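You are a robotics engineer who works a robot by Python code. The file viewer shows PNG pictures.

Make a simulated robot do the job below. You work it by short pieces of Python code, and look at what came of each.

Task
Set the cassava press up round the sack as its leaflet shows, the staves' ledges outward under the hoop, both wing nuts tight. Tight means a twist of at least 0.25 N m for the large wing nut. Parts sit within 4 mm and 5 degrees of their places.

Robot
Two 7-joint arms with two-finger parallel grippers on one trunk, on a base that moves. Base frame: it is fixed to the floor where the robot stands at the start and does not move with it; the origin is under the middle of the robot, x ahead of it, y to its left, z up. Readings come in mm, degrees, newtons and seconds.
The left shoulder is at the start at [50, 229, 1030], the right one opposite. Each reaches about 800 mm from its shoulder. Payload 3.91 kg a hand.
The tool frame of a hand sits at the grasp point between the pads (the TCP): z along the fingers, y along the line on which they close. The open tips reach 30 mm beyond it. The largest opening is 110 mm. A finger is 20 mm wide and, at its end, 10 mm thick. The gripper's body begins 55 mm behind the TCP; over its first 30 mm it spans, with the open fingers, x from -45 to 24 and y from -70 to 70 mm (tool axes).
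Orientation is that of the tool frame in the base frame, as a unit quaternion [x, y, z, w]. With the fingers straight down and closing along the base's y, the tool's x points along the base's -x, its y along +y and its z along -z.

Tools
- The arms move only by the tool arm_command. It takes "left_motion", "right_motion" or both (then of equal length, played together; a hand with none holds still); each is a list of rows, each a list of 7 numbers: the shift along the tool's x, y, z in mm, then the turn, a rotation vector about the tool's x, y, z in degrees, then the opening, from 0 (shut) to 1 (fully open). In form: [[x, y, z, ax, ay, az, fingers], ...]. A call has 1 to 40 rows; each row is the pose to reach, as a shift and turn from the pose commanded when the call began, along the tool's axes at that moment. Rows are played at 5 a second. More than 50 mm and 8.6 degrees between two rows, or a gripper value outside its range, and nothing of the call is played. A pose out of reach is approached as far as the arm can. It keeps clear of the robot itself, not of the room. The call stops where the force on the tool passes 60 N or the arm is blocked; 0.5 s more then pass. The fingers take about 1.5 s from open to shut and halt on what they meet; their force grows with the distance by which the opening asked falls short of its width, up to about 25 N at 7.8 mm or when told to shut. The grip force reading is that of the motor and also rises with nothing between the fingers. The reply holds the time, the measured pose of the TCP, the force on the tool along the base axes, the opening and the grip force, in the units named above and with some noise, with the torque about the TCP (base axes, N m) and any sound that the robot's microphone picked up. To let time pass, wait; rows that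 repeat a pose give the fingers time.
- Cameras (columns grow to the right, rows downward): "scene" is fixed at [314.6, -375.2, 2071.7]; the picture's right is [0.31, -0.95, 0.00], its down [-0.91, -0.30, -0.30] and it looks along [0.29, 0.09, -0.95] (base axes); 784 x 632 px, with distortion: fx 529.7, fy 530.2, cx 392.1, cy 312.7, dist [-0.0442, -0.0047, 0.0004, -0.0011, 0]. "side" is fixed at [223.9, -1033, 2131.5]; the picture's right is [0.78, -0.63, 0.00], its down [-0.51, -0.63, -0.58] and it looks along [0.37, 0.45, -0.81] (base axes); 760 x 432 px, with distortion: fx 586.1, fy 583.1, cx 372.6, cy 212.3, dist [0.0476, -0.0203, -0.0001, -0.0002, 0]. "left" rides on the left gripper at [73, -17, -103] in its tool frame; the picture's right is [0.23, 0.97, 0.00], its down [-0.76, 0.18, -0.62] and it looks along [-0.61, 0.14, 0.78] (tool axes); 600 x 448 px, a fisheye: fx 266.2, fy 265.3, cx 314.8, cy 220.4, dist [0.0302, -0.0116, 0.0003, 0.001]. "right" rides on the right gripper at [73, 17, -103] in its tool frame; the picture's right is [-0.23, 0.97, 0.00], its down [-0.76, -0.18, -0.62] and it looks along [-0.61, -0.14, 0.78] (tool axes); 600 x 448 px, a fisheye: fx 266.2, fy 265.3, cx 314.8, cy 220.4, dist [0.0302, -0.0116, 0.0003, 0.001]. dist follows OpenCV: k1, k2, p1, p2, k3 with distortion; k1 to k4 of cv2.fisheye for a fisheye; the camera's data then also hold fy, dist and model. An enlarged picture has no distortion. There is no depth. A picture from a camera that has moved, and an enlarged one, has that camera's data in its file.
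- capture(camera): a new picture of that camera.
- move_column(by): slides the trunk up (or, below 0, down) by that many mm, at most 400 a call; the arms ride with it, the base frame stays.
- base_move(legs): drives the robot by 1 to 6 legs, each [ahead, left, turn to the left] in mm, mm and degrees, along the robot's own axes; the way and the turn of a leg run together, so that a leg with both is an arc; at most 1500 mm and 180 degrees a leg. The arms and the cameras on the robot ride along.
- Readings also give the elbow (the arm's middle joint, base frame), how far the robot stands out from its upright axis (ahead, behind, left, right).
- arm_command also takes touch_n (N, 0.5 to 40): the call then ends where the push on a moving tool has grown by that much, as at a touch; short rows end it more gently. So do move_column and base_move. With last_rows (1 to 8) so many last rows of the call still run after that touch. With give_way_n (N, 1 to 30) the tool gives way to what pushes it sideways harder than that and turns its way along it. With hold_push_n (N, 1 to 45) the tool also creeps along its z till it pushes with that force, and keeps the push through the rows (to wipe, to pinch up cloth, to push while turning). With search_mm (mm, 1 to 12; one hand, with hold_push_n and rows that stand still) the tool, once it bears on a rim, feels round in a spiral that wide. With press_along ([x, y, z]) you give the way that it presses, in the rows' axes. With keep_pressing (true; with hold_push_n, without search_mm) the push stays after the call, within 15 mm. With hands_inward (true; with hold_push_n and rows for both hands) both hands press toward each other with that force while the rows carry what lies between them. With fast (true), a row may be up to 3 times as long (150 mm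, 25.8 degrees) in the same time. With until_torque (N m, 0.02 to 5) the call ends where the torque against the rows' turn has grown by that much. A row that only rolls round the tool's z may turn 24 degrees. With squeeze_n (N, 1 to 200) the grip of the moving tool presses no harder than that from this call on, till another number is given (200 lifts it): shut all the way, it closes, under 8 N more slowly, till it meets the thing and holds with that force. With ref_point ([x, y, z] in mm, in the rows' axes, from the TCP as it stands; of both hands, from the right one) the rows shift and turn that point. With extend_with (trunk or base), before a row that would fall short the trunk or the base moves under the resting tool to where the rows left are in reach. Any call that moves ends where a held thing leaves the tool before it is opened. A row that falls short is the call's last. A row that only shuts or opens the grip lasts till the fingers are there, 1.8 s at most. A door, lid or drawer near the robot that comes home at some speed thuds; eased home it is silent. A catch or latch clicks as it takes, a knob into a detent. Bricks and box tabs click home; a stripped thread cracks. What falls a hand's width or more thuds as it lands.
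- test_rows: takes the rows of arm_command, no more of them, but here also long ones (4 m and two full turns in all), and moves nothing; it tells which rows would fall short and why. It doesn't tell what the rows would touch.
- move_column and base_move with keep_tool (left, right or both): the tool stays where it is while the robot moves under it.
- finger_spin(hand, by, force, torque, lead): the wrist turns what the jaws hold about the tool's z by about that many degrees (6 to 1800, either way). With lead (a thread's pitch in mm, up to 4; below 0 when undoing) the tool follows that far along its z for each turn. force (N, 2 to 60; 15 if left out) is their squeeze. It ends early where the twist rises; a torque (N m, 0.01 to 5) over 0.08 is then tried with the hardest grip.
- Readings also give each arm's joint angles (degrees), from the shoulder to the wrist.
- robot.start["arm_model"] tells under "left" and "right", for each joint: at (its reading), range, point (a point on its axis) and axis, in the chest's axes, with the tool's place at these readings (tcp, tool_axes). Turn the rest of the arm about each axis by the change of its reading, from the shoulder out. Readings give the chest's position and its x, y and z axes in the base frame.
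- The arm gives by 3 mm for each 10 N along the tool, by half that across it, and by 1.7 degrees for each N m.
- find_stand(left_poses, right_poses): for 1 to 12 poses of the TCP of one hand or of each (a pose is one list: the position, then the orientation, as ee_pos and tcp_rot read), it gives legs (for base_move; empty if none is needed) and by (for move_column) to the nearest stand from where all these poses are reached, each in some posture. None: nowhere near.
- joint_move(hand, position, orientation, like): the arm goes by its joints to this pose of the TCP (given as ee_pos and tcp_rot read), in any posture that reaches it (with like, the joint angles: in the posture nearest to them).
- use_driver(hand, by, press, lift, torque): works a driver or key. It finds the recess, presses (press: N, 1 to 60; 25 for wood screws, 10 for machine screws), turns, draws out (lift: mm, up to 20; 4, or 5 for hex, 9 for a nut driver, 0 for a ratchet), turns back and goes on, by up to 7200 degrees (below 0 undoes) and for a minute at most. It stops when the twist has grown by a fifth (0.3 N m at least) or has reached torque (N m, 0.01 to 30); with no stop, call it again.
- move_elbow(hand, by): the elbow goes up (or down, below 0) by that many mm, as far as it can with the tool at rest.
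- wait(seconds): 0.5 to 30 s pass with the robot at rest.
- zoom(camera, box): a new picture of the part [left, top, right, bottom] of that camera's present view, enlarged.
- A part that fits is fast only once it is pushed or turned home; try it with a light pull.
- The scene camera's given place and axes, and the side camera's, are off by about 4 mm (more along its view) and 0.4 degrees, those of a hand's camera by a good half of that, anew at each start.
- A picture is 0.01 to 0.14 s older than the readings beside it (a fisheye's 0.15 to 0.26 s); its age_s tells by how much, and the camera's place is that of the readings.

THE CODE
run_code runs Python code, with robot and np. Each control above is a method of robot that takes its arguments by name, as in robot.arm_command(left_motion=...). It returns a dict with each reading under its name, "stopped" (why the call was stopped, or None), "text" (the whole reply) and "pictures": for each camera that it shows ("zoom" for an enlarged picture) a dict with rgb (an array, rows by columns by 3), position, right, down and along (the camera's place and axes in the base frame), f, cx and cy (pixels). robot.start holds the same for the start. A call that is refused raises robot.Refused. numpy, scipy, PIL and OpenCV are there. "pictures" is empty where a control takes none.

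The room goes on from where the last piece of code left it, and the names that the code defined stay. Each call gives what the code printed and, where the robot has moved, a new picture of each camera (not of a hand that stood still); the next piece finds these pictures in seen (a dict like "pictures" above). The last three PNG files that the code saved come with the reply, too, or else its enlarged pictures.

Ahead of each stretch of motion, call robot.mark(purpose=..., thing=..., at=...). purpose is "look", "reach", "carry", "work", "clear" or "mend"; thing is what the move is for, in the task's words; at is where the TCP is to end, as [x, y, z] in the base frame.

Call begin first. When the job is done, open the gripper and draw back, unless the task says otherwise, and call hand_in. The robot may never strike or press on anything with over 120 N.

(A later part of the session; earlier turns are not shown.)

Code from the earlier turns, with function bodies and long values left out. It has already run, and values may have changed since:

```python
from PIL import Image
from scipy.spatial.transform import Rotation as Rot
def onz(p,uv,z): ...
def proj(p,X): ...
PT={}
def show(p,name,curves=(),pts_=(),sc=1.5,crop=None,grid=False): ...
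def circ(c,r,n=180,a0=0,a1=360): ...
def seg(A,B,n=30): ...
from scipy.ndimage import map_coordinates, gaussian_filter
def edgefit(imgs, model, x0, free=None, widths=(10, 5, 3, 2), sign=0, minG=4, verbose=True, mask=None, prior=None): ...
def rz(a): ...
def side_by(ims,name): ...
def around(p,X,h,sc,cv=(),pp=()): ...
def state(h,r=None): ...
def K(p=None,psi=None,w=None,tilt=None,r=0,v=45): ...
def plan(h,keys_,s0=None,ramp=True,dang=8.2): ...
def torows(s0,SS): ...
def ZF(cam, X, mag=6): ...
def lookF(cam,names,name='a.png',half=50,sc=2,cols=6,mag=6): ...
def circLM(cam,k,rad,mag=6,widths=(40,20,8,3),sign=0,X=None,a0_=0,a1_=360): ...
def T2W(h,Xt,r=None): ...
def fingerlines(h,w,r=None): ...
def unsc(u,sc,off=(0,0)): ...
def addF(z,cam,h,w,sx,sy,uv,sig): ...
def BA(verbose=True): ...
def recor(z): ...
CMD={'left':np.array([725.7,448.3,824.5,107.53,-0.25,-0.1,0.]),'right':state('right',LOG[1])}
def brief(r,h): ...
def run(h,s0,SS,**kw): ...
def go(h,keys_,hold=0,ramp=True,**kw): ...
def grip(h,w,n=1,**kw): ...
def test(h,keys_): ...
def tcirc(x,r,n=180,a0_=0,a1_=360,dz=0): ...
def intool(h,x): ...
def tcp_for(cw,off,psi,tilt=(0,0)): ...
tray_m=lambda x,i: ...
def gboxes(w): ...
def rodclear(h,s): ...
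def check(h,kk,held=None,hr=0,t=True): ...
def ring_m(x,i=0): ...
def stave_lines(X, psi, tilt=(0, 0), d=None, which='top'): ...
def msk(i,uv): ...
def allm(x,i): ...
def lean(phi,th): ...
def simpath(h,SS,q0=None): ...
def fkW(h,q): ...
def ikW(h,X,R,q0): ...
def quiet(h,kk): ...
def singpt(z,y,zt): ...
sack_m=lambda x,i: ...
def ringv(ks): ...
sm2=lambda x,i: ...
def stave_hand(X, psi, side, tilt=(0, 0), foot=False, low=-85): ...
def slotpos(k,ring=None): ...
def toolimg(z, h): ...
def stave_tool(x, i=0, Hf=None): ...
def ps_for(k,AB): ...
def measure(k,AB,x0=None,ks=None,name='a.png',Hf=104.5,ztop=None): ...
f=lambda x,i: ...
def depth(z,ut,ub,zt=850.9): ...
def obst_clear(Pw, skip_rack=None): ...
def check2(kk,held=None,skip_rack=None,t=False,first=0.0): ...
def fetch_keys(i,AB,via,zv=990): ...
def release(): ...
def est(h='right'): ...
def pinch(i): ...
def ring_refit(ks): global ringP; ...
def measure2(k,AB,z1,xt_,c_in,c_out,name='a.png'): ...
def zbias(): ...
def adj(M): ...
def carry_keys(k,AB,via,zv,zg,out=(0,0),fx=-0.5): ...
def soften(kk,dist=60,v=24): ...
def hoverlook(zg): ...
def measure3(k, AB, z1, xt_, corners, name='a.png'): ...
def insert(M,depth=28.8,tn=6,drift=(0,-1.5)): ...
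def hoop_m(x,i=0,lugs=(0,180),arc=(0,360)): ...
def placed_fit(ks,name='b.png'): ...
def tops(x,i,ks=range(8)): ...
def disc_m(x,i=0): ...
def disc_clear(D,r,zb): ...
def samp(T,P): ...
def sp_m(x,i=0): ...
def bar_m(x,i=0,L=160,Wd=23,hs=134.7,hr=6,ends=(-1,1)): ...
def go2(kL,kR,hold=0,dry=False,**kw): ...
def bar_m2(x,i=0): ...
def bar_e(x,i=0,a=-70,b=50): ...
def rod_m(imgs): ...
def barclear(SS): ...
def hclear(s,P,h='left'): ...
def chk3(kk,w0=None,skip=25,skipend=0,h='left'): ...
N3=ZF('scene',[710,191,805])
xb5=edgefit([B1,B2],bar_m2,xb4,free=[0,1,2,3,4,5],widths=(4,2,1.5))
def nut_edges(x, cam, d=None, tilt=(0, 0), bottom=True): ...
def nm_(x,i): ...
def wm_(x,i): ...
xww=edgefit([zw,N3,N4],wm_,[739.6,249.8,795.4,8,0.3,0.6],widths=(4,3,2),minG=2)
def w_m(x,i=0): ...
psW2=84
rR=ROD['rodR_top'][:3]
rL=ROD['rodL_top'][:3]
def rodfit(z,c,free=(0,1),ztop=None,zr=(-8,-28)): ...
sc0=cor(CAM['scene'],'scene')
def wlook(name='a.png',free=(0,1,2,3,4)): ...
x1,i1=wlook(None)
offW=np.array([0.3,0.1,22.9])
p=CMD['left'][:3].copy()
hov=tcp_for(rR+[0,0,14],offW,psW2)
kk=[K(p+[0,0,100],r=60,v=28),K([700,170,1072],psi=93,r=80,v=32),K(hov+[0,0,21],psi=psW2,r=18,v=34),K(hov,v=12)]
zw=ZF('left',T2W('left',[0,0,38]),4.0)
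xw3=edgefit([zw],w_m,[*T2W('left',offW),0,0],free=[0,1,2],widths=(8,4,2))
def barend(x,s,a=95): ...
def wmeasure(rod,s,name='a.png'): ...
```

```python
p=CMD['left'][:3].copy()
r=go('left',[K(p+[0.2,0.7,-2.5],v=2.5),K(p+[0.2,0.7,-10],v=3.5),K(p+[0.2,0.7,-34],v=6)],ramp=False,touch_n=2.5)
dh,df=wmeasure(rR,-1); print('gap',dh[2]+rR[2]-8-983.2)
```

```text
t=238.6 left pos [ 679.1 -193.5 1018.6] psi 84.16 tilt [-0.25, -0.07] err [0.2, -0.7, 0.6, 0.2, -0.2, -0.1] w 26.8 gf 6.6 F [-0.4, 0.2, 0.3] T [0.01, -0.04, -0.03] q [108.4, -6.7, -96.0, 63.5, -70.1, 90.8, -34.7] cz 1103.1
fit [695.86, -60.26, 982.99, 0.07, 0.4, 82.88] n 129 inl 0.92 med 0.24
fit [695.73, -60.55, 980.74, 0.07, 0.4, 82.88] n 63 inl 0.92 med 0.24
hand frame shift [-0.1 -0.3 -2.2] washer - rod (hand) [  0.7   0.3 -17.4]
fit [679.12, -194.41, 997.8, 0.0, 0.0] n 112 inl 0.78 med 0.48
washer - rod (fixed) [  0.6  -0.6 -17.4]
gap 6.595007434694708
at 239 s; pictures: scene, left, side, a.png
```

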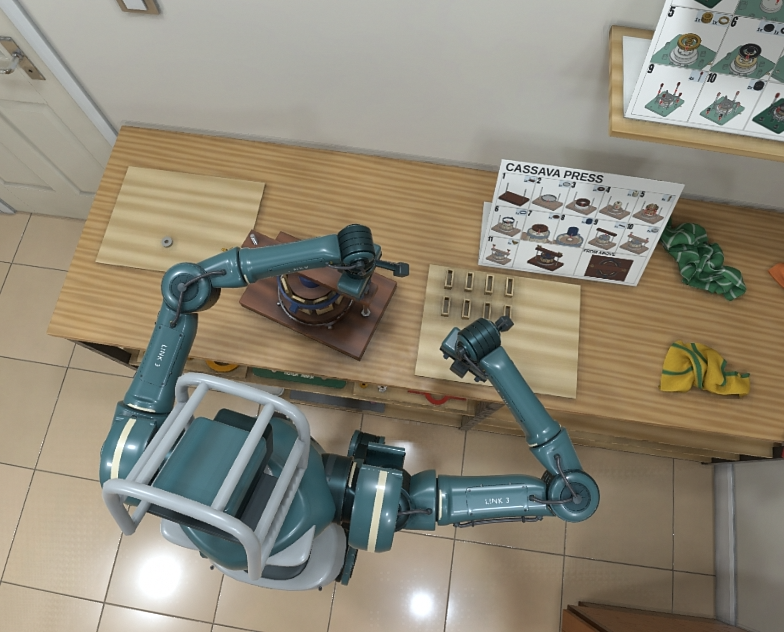

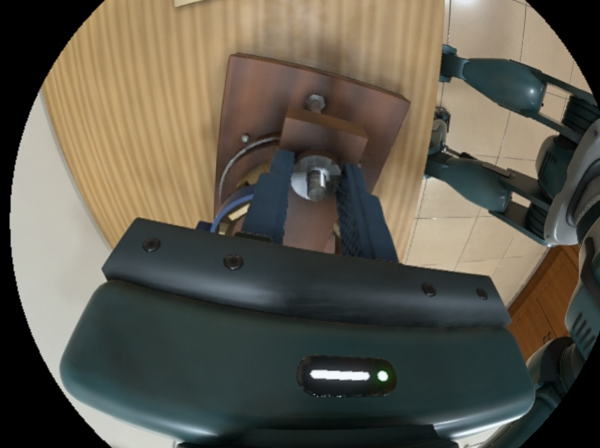

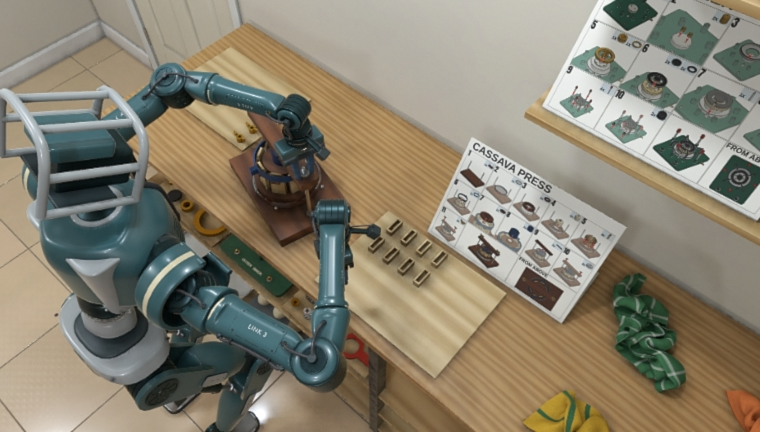

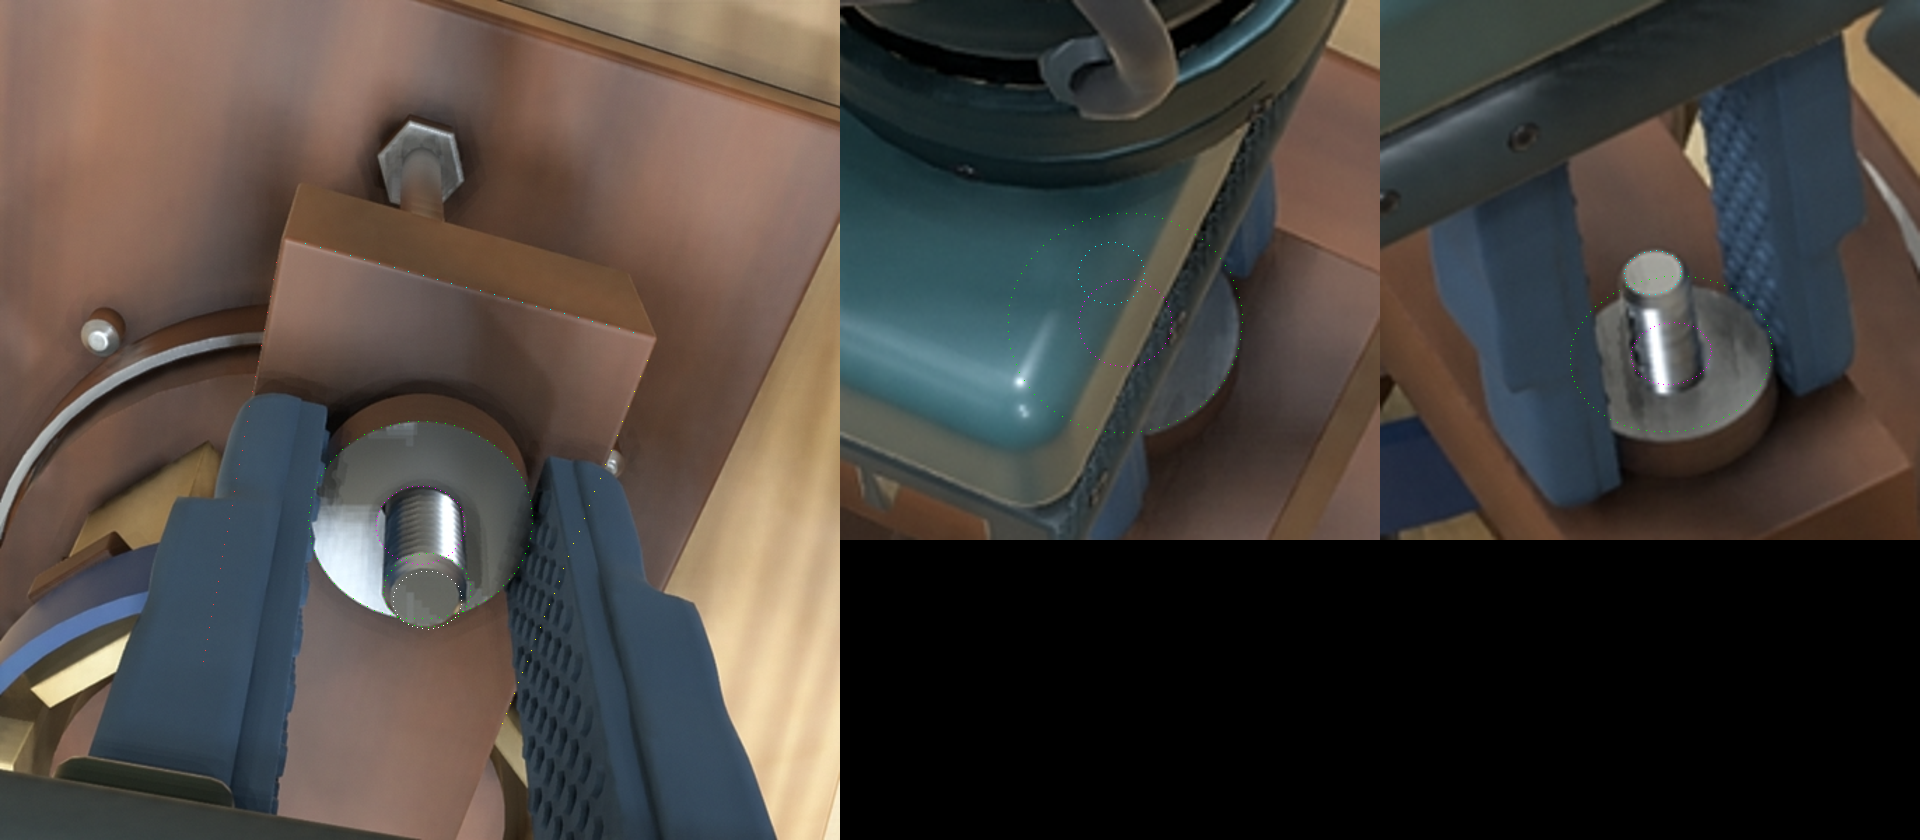

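```python
p=CMD['left'][:3].copy()
r=go('left',[K(p+[-0.3,0,-3.2],v=3.2)],ramp=False)
robot.mark(purpose='clear',thing='washer',at=list(p+[0,0,45]))
r=grip('left',38)
p=CMD['left'][:3].copy(); gW=np.array([710.6,378.8,817.5])
kk=[K(p+[0,0,55],r=16,v=30),K([700,130,1070],psi=91,w=42,r=80),K(gW+[0,-10,140],psi=98,r=70),K(gW+[0,0,14],v=30)]
assert chk3(kk,skip=15)
robot.mark(purpose='reach',thing='washer',at=list(gW))
r=go('left',kk,hold=2)
zw=ZF('left',PT['wash1'],3.5)
xw=edgefit([zw],w_m,[*PT['wash1'],0,0],free=[0,1,2],widths=(14,8,4,2)); print(intool('left',xw),est('left'))
II=[ZF('scene',rR),ZF('side',rR)]
xwR=edgefit(II,lambda x,i:[tcirc(x,14,80)],[*rR[:2],991.5,0,0],free=[0,1,2],widths=(5,3,2))
side_by([show(zw,None,w_m(xw,0),sc=1)]+[around(T,rR-[0,0,15],90,3.3,w_m(xwR)) for T in II],'a.png')
```

```text
t=239.3 left pos [ 678.9 -194.1 1015.5] psi 84.16 tilt [-0.25, -0.07] err [0.3, -1.3, 0.7, 0.2, -0.2, -0.1] w 26.8 gf 6.9 F [0.2, -0.6, -0.2] T [0.01, -0.03, 0.03] q [108.1, -6.6, -96.2, 63.8, -70.2, 90.5, -34.5] cz 1103.1
t=239.9 left pos [ 679.1 -194.1 1015.2] psi 84.32 tilt [0.25, 0.07] err [0.5, -1.3, 0.4, 0.3, 0.2, 0.1] w 37.8 gf 0.1 F [0.0, 0.4, 0.0] T [0.02, -0.01, 0.01] q [108.2, -7.0, -96.3, 63.2, -70.2, 90.9, -34.7] cz 1103.1
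bar 49.6 box 4 [ 699.  125. 1062.   91.] | rod 21.7 box 4 [ 697.   92. 1067.   90.] | hoop 107.0 box 4 [ 680. -172. 1066.   84.] | 20 every row is in reach
t=244.5 left pos [710.1 377.7 830.7] psi 98.03 tilt [-0.14, -0.33] err [-0.5, -1.1, -0.8, 0.0, -0.1, -0.3] w 42.0 gf 0.1 F [0.0, 0.2, 0.6] T [0.02, 0.03, 0.01] q [86.5, 44.6, -103.1, 43.9, -80.2, 77.2, -91.8] cz 1103.9
fit [710.53, 378.53, 794.27, 0.0, 0.0] n 127 inl 0.99 med 0.19
(array([-0.9, -0.3, 36.4]), array([ 0.2, -0.3])) [709.8 377.8 831.7]
fit [679.06, -193.98, 992.03, 0.0, 0.0] n 155 inl 0.97 med 0.03
at 245 s; pictures: scene, left, side, a.png
```

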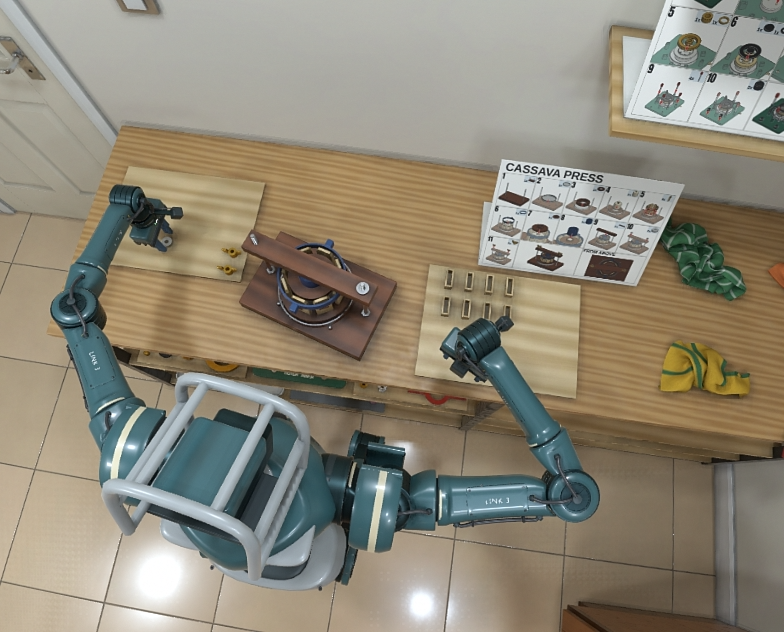

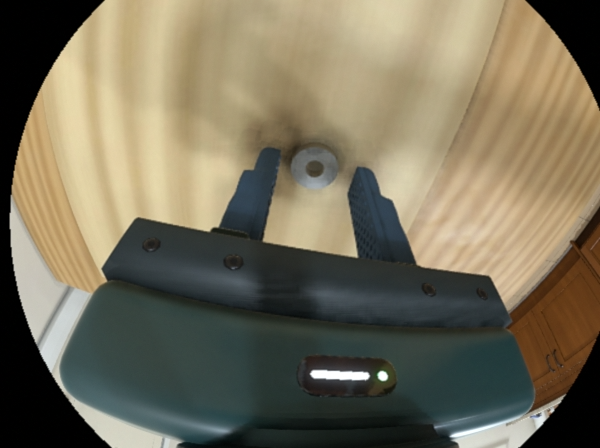

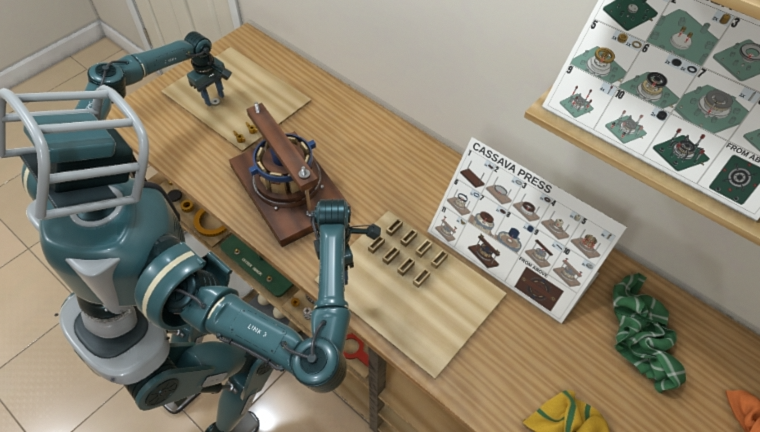

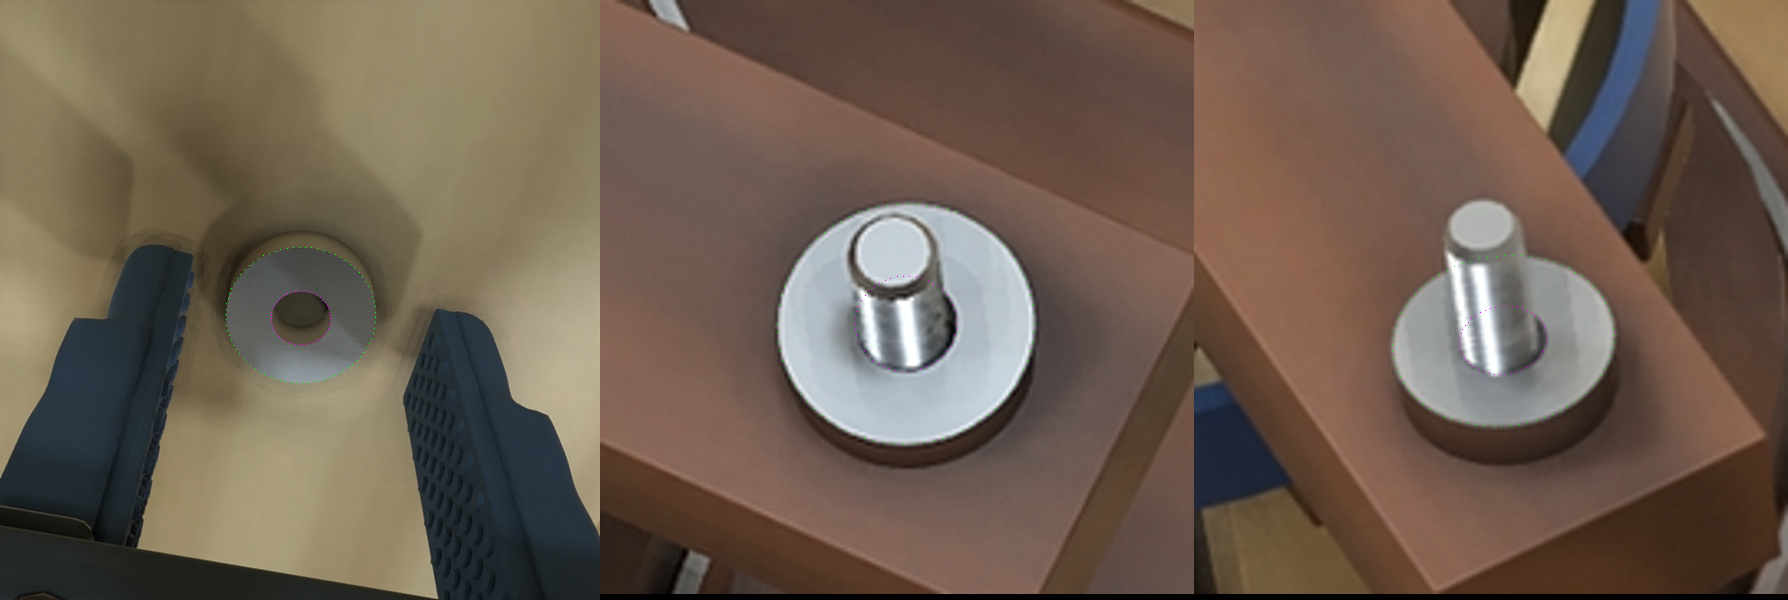

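```python
p=CMD['left'][:3].copy()
r=go('left',[K(p+[0.3,0.6,-10],w=36,v=5),K(p+[0.3,0.6,-18],v=2.5)],ramp=False,touch_n=2)
r=grip('left',0,squeeze_n=8)
zw=ZF('left',T2W('left',[0,0,24]),4.5)
xw2=edgefit([zw],w_m,[*T2W('left',[0,0,22]),0,0],free=[0,1,2],widths=(14,8,4,2)); offW=intool('left',xw2)[0]; print(offW)
show(zw,'a.png',w_m(xw2,0)+fingerlines('left',28),sc=1.0)
```

```text
(cmd reset) stopped in row 6 (left hand): the force on the tool changed by as much as was asked; the commanded pose now lies on the row's line, as far along as the tool got
t=246.3 left pos [710.9 379.8 817.6] psi 98.11 tilt [-0.23, -0.26] err [0.0, 0.0, 0.0, 0.0, 0.0, 0.0] w 35.6 gf 0.1 F [0.6, 1.1, -0.1] T [-0.03, 0.03, 0.03] q [84.7, 43.6, -102.8, 41.8, -79.9, 76.0, -92.9] cz 1103.8
   ! stopped in row 6 (left hand): the force on the tool changed by as much as was asked; the commanded pose now lies on the row's line, as far along as the tool got
t=247.3 left pos [710.8 379.8 817.7] psi 98.11 tilt [-0.23, -0.26] err [-0.1, 0.0, 0.1, 0.0, 0.0, 0.0] w 27.7 gf 7.0 F [-0.1, -0.5, 0.0] T [0.0, -0.02, 0.03] q [84.8, 43.6, -102.8, 41.8, -79.9, 76.1, -92.8] cz 1103.9
fit [710.78, 380.25, 794.69, 0.0, 0.0] n 128 inl 0.95 med 0.2
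[-0.5  0.  23. ]
at 247 s; pictures: scene, left, side, a.png
```

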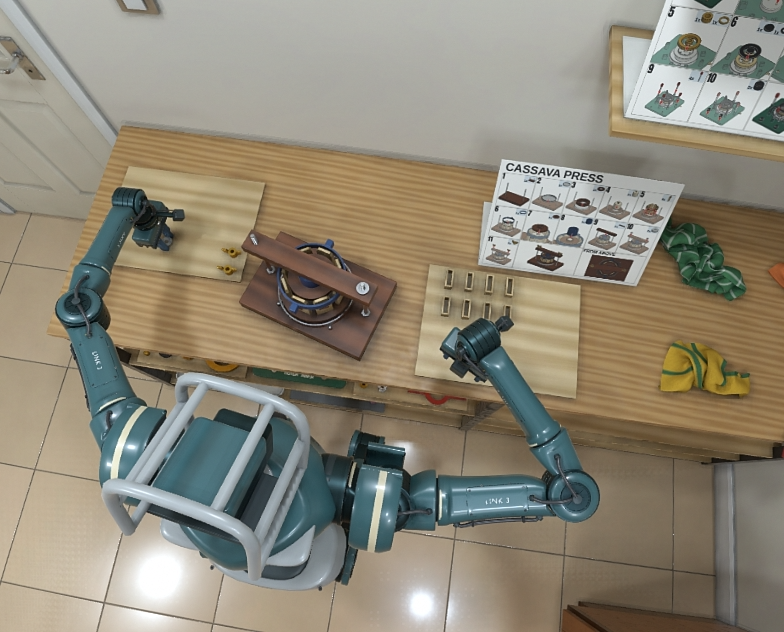

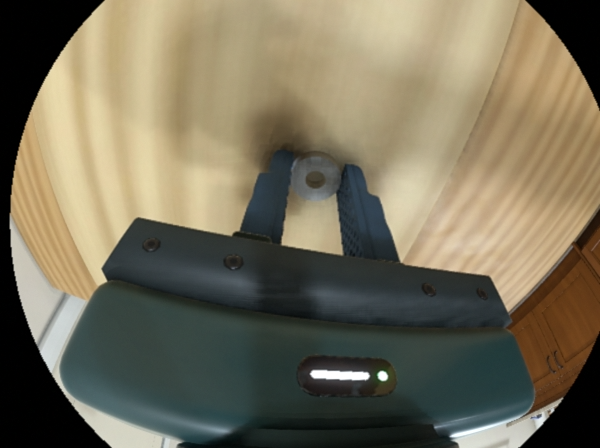

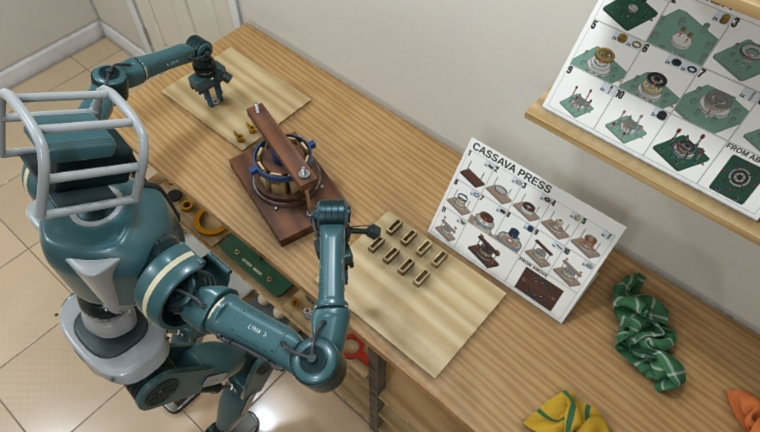

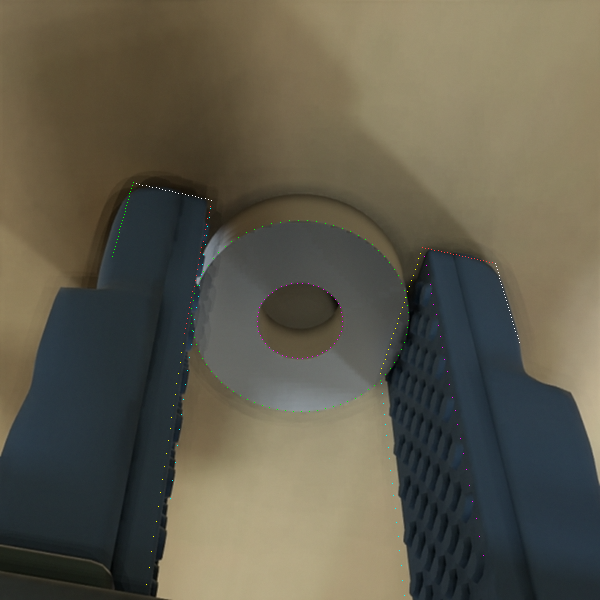

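```python
p=CMD['left'][:3].copy(); psW3=190
hov=tcp_for(rL+[0,0,14],offW,psW3); print(hov)
kk=[K(p+[0,0,90],psi=108,r=60,v=28),K([712,190,1072],psi=165,r=70,v=32),K(hov+[0,0,21],psi=psW3,r=18,v=32),K(hov,v=12)]
assert chk3(kk,skipend=15)
robot.mark(purpose='carry',thing='washer',at=list(hov-[0,0,37]))
r=go('left',kk,hold=2)
z=ZF('left',T2W('left',[0,0,42]),3.5)
xw=edgefit([z],w_m,[*T2W('left',offW),0,0],free=[0,1,2],widths=(8,4,2)); print(intool('left',xw))
II=[ZF('scene',rL),ZF('side',rL)]
side_by([show(z,None,w_m(xw)+barend(xb5,1)+[circ(rL,3.9,40),circ(rL-[0,0,2],5,40)],sc=1.4)]+[around(T,rL,90,3,w_m(xw)+[circ(rL,3.9,30)]) for T in II],'a.png')
```

```text
[ 713.4   73.7 1052.3]
bar 56.7 box 3 [ 713.   95. 1071.  186.] | rod 25.7 box 3 [ 713.   95. 1071.  186.] | hoop 123.6 box 3 [ 713.   95. 1071.  186.] | 17 every row is in reach
   (cmd reset) stopped in row 7 (left hand): the held thing left the tool; the commanded pose is now the measured one
t=249.1 left pos [710.5 329.1 948.8] psi 122.51 tilt [0.57, 0.08] err [0.0, 0.0, 0.0, 0.0, 0.0, 0.0] w 9.3 gf 0.1 F [0.2, -0.6, 0.9] T [-0.03, 0.01, 0.0] q [99.8, 47.3, -101.5, 58.4, -82.7, 90.0, -55.4] cz 1101.9
   ! stopped in row 7 (left hand): the held thing left the tool; the commanded pose is now the measured one
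fit [713.77, 328.01, 931.62, 0.0, 0.0] n 16 inl 0.81 med 0.46
(array([ 2.8, -2.1, 17.2]), array([-0.5, -0.2]))
at 249 s; pictures: scene, left, side, a.png
```

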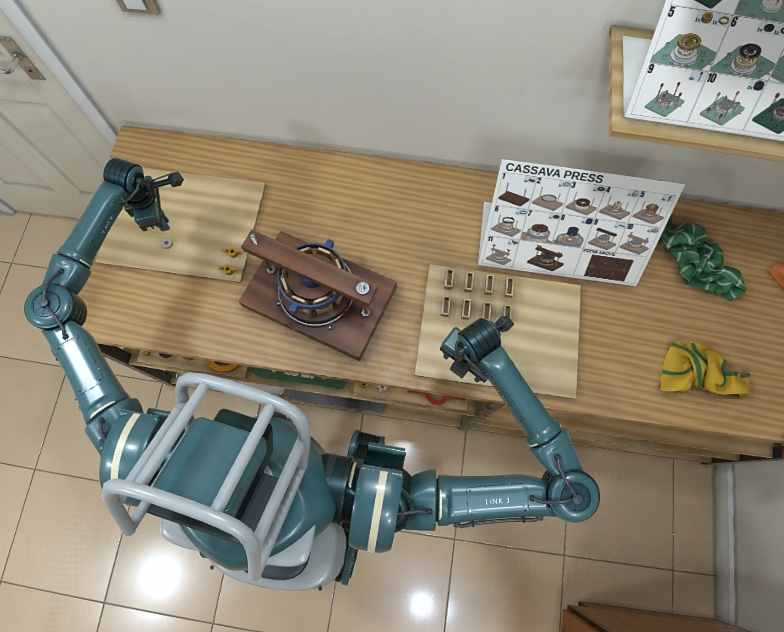

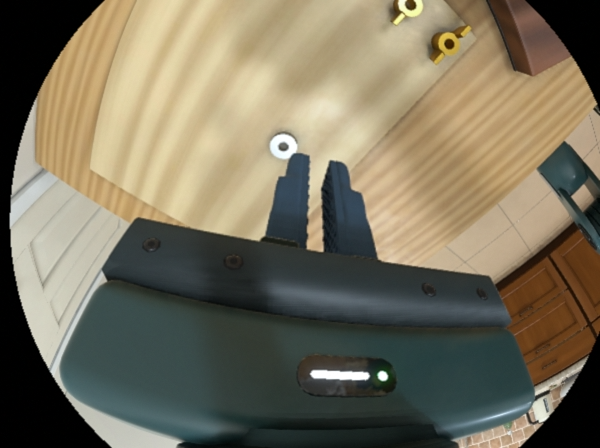

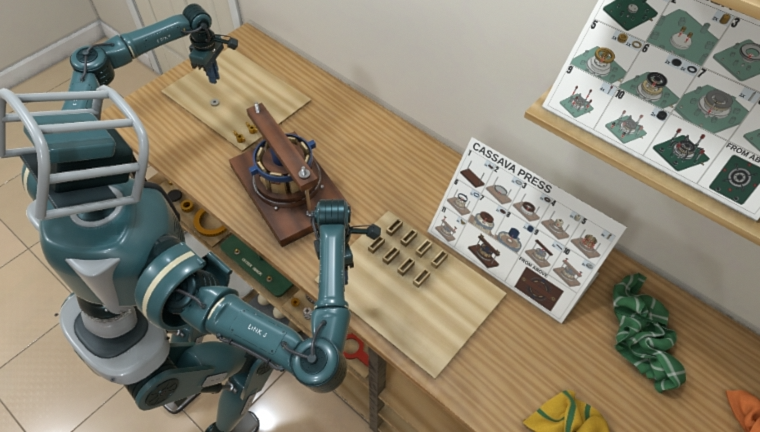

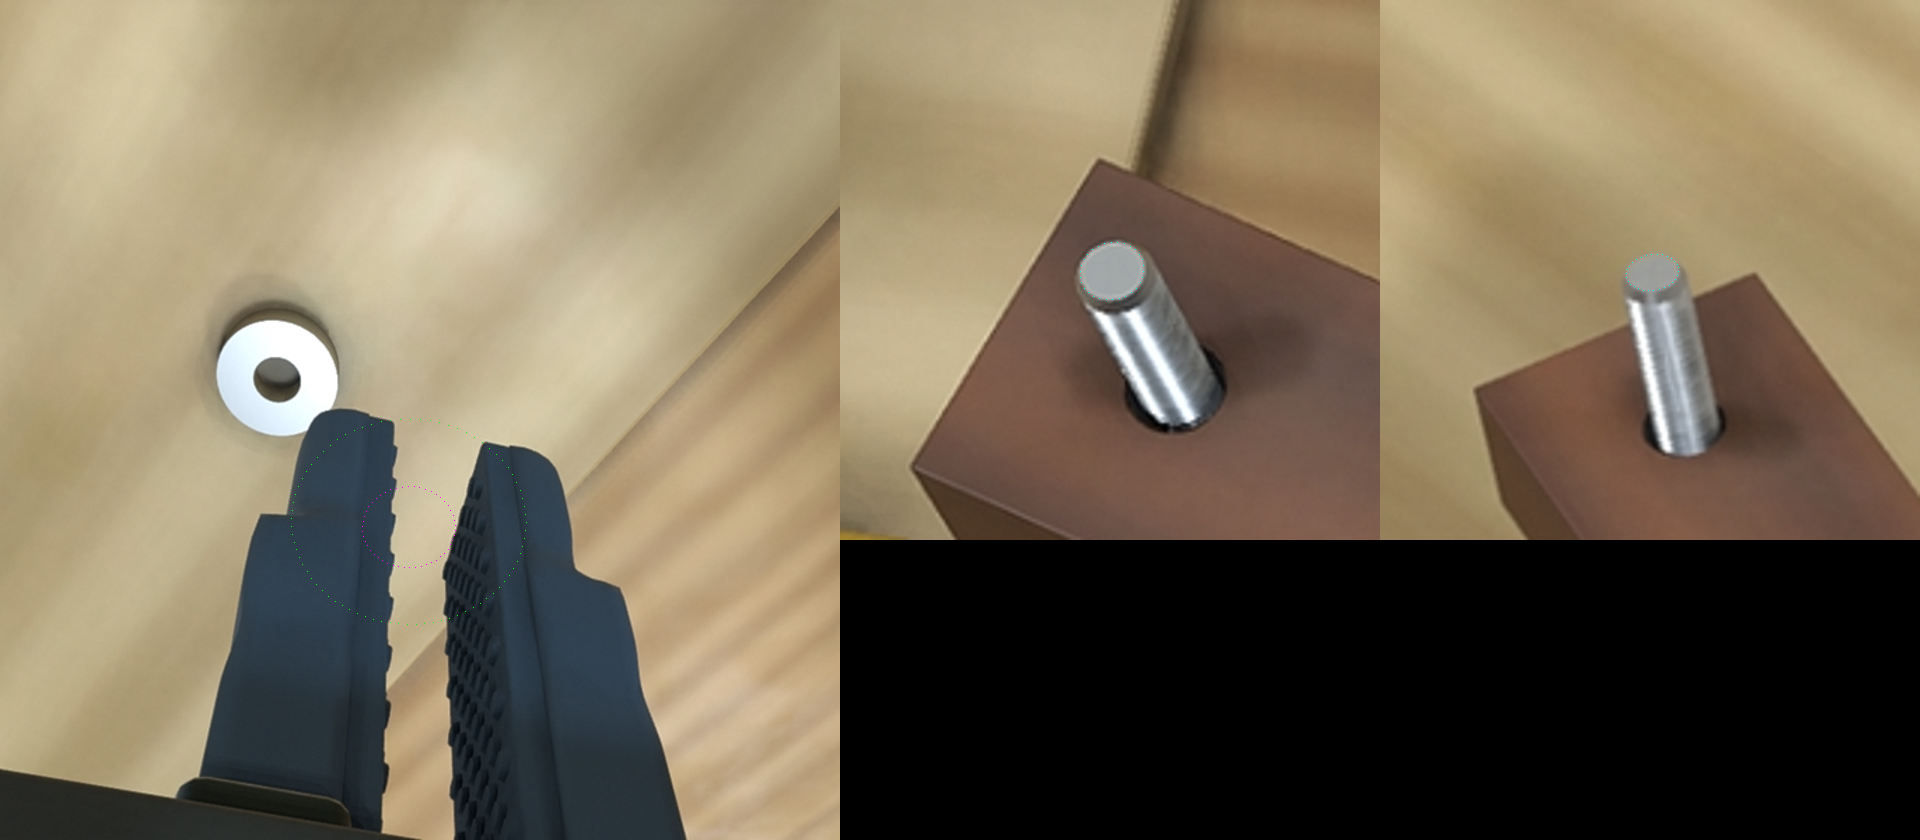

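```python
zw_g3=zw
X=onz(sc0,[167,243],795.5)
W1=ZF('scene',X);W2=ZF('side',X)
xwf=edgefit([W1,W2],w_m,[*np.ravel(X)[:3],0,0],widths=(12,8,4,2))
zn=ZF('left',xwf[:3],6)
def topview(T,c,s=0.05,R=15):
    g=np.arange(-R,R,s); P=np.stack([c[0]-g[:,None]+0*g[None],c[1]-g[None]+0*g[:,None],np.full((len(g),len(g)),c[2])],-1).reshape(-1,3); uv=proj(T,P)
    I=map_coordinates(T['rgb'].astype(float).mean(2),[uv[:,1],uv[:,0]],order=3).reshape(len(g),len(g)); rr=np.hypot(g[:,None],g[None]); m=(rr<13)&(rr>6.5)
    lo=gaussian_filter(I*m,20)/(gaussian_filter(m*1.,20)+1e-6); D=(I-lo)*m
    return Image.fromarray(np.clip(128+D*25,0,255).astype('uint8')).convert('RGB')
side_by([topview(zw_g3,xw2[:3]),topview(W1,xwf[:3]),topview(N3,xww[:3])],'a.png')
show(zn,'b.png',sc=1.2)
```

```text
fit [707.1, 377.56, 795.69, -0.07, 0.08] n 260 inl 1.0 med 0.01
at 249 s; pictures: a.png, b.png
```

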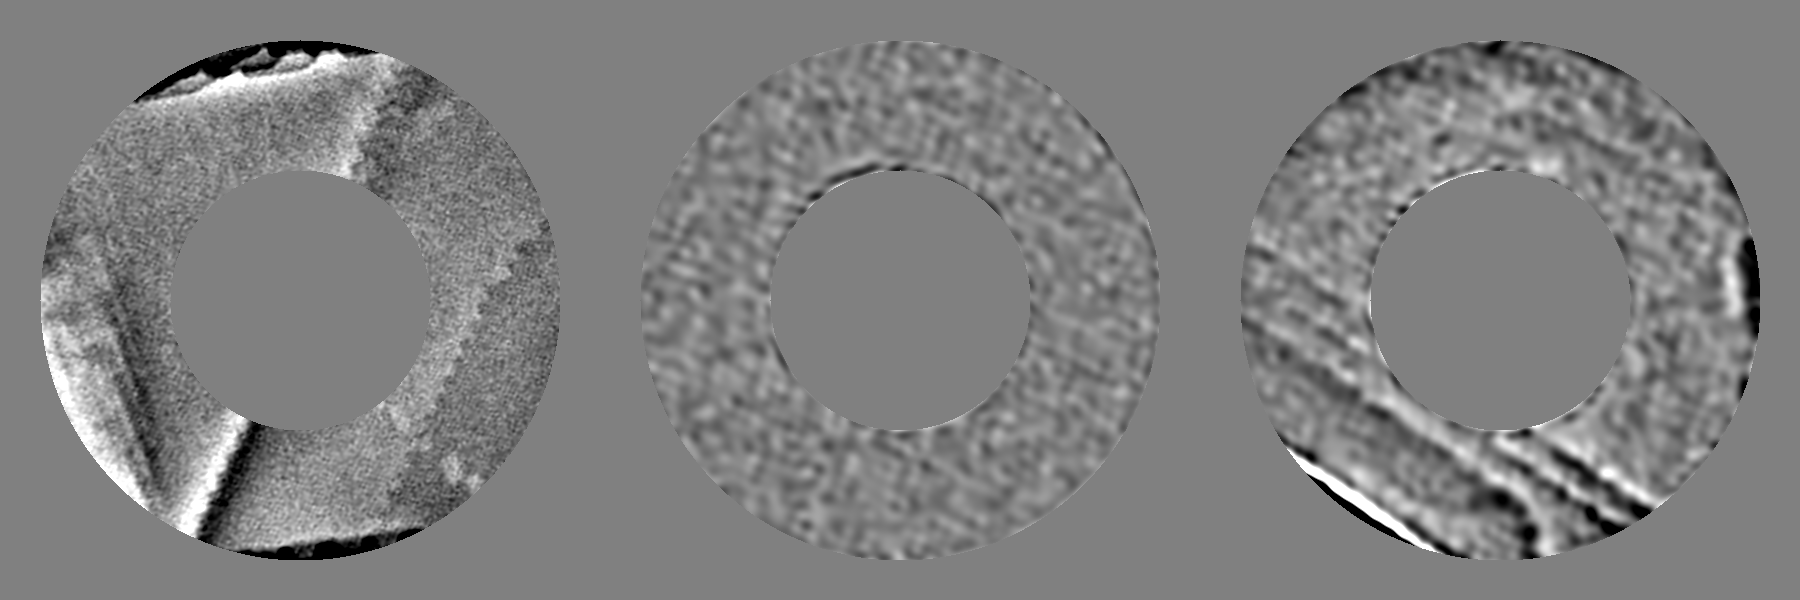

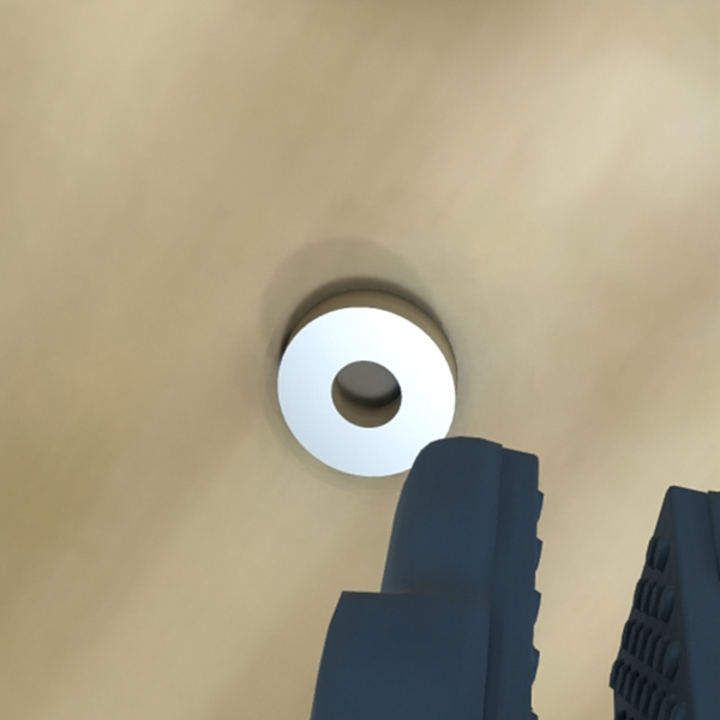

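```python
gW=np.array([*xwf[:2],817.5])
kk=[K(gW+[0,0,75],psi=118,w=40,r=40,v=35),K(gW+[0,0,13],v=25)]
assert chk3(kk,skip=0)
robot.mark(purpose='mend',thing='washer',at=list(gW))
r=go('left',kk)
e=est('left'); p=CMD['left'][:3].copy(); d=np.append(gW[:2]-e[:2],0); print(d)
r=go('left',[K(p+d+[0,0,-9],w=36,v=5),K(p+d+[0,0,-17],v=2.5)],ramp=False,touch_n=2.5)
r=grip('left',0,squeeze_n=8)
zw=ZF('left',T2W('left',[0,0,24]),4.5)
xw2=edgefit([zw],w_m,[*T2W('left',[0,0,22]),0,0],free=[0,1,2],widths=(14,8,4,2)); offW=intool('left',xw2)[0]; print(offW)
show(zw,'a.png',w_m(xw2,0)+fingerlines('left',28),sc=1.3)
```

```text
bar 151.8 box 5 [710. 332. 945. 122.] | rod 167.3 box 5 [710. 332. 945. 122.] | hoop 246.8 box 5 [710. 332. 945. 122.] | 6 every row is in reach
t=250.9 left pos [706.6 377.7 828.6] psi 117.99 tilt [-0.16, -0.04] err [-0.5, 0.1, -1.9, -0.0, -0.2, -0.0] w 39.6 gf 0.1 F [-0.2, -0.3, 0.0] T [-0.01, 0.03, 0.02] q [85.5, 45.5, -100.9, 45.4, -82.1, 77.6, -71.0] cz 1101.7
[ 0.5 -0.2  0. ]
   (cmd reset) stopped in row 6 (left hand): the force on the tool changed by as much as was asked; the commanded pose now lies on the row's line, as far along as the tool got
t=252.7 left pos [707.4 376.7 817.4] psi 117.99 tilt [-0.16, -0.04] err [0.0, 0.0, 0.0, 0.0, 0.0, 0.0] w 36.4 gf 0.5 F [-0.6, -0.1, 0.2] T [-0.03, 0.01, -0.01] q [84.1, 44.7, -100.8, 44.1, -82.0, 76.6, -71.4] cz 1101.6
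   ! stopped in row 6 (left hand): the force on the tool changed by as much as was asked; the commanded pose now lies on the row's line, as far along as the tool got
t=253.8 left pos [708.8 377.  817.9] psi 118.15 tilt [-0.16, -0.04] err [1.4, 0.3, 0.5, 0.2, 0.0, -0.0] w 26.7 gf 6.9 F [0.4, 0.7, 0.3] T [0.01, -0.01, -0.02] q [84.1, 44.5, -100.7, 43.7, -81.9, 76.7, -71.5] cz 1101.7
fit [707.55, 379.19, 795.12, 0.0, 0.0] n 119 inl 0.99 med 0.18
[-2.6  0.1 22.8]
at 254 s; pictures: scene, left, side, a.png
```

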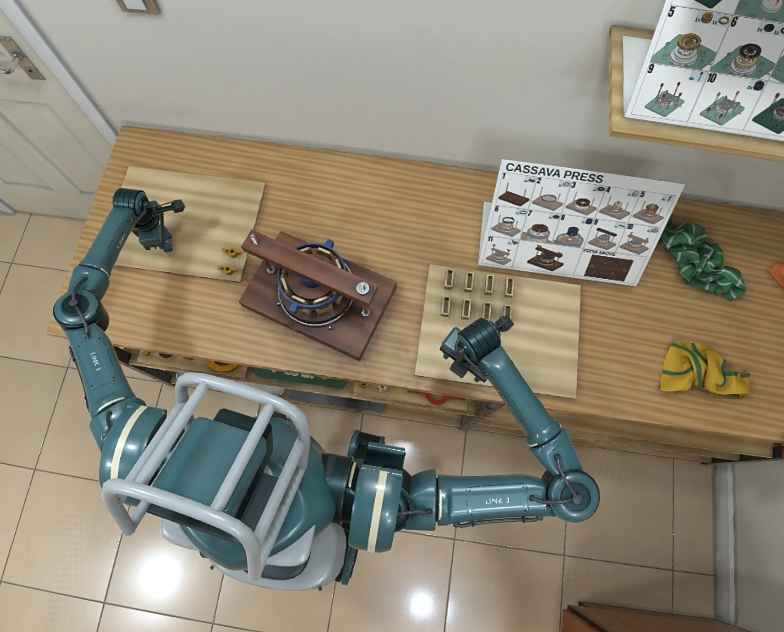

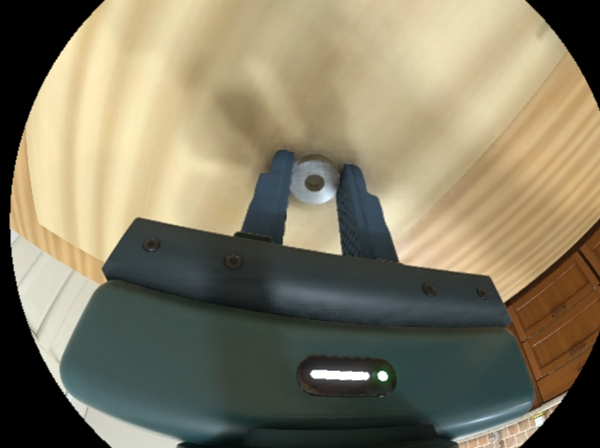

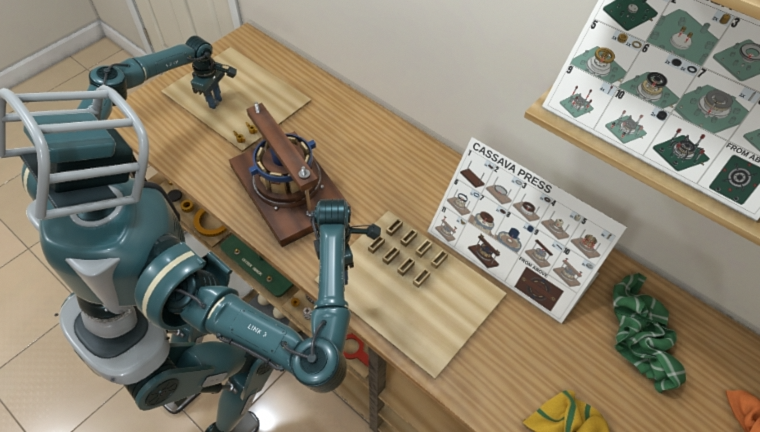

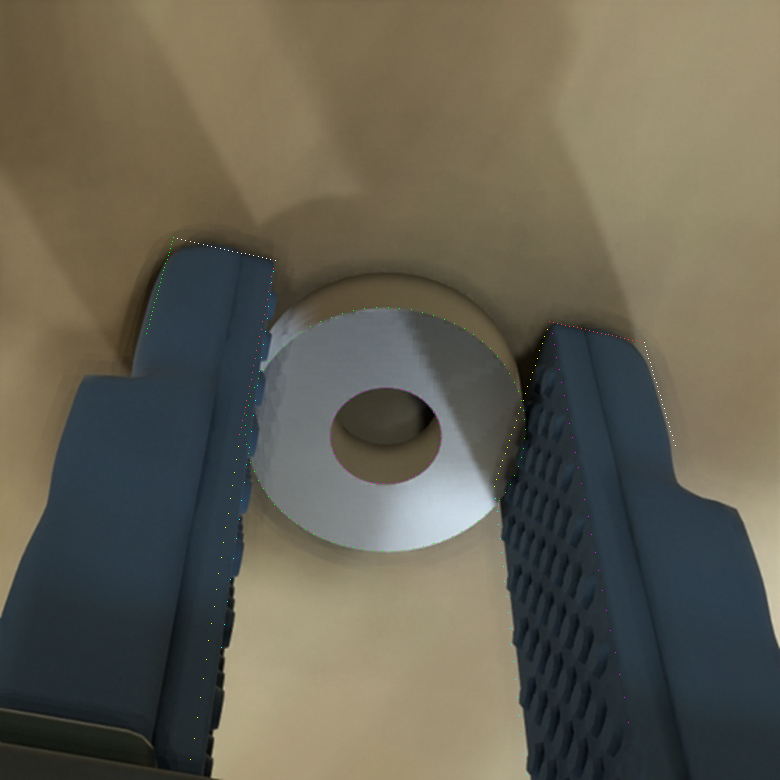

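```python
p=CMD['left'][:3].copy()
r=go('left',[K(p+[0,0,10],v=6)],ramp=False,hold=4)
x1,i1=wlook(None)
side_by([show(zw,None,sc=1.3),i1],'a.png')
```

```text
t=255.1 left pos [709.7 377.3 826.6] psi 118.15 tilt [-0.16, -0.04] err [2.3, 0.6, -0.8, 0.2, -0.2, -0.0] w 26.7 gf 7.1 F [-0.4, -0.2, -1.0] T [0.01, 0.0, 0.03] q [85.1, 44.9, -100.7, 44.5, -82.1, 77.6, -71.2] cz 1101.7
fit [709.41, 377.74, 802.59, 3.33, 21.68] n 94 inl 0.66 med 0.65
(array([-0.6,  0. , 24. ]), array([ 13. , -17.1]))
at 255 s; pictures: scene, left, side, a.png
```

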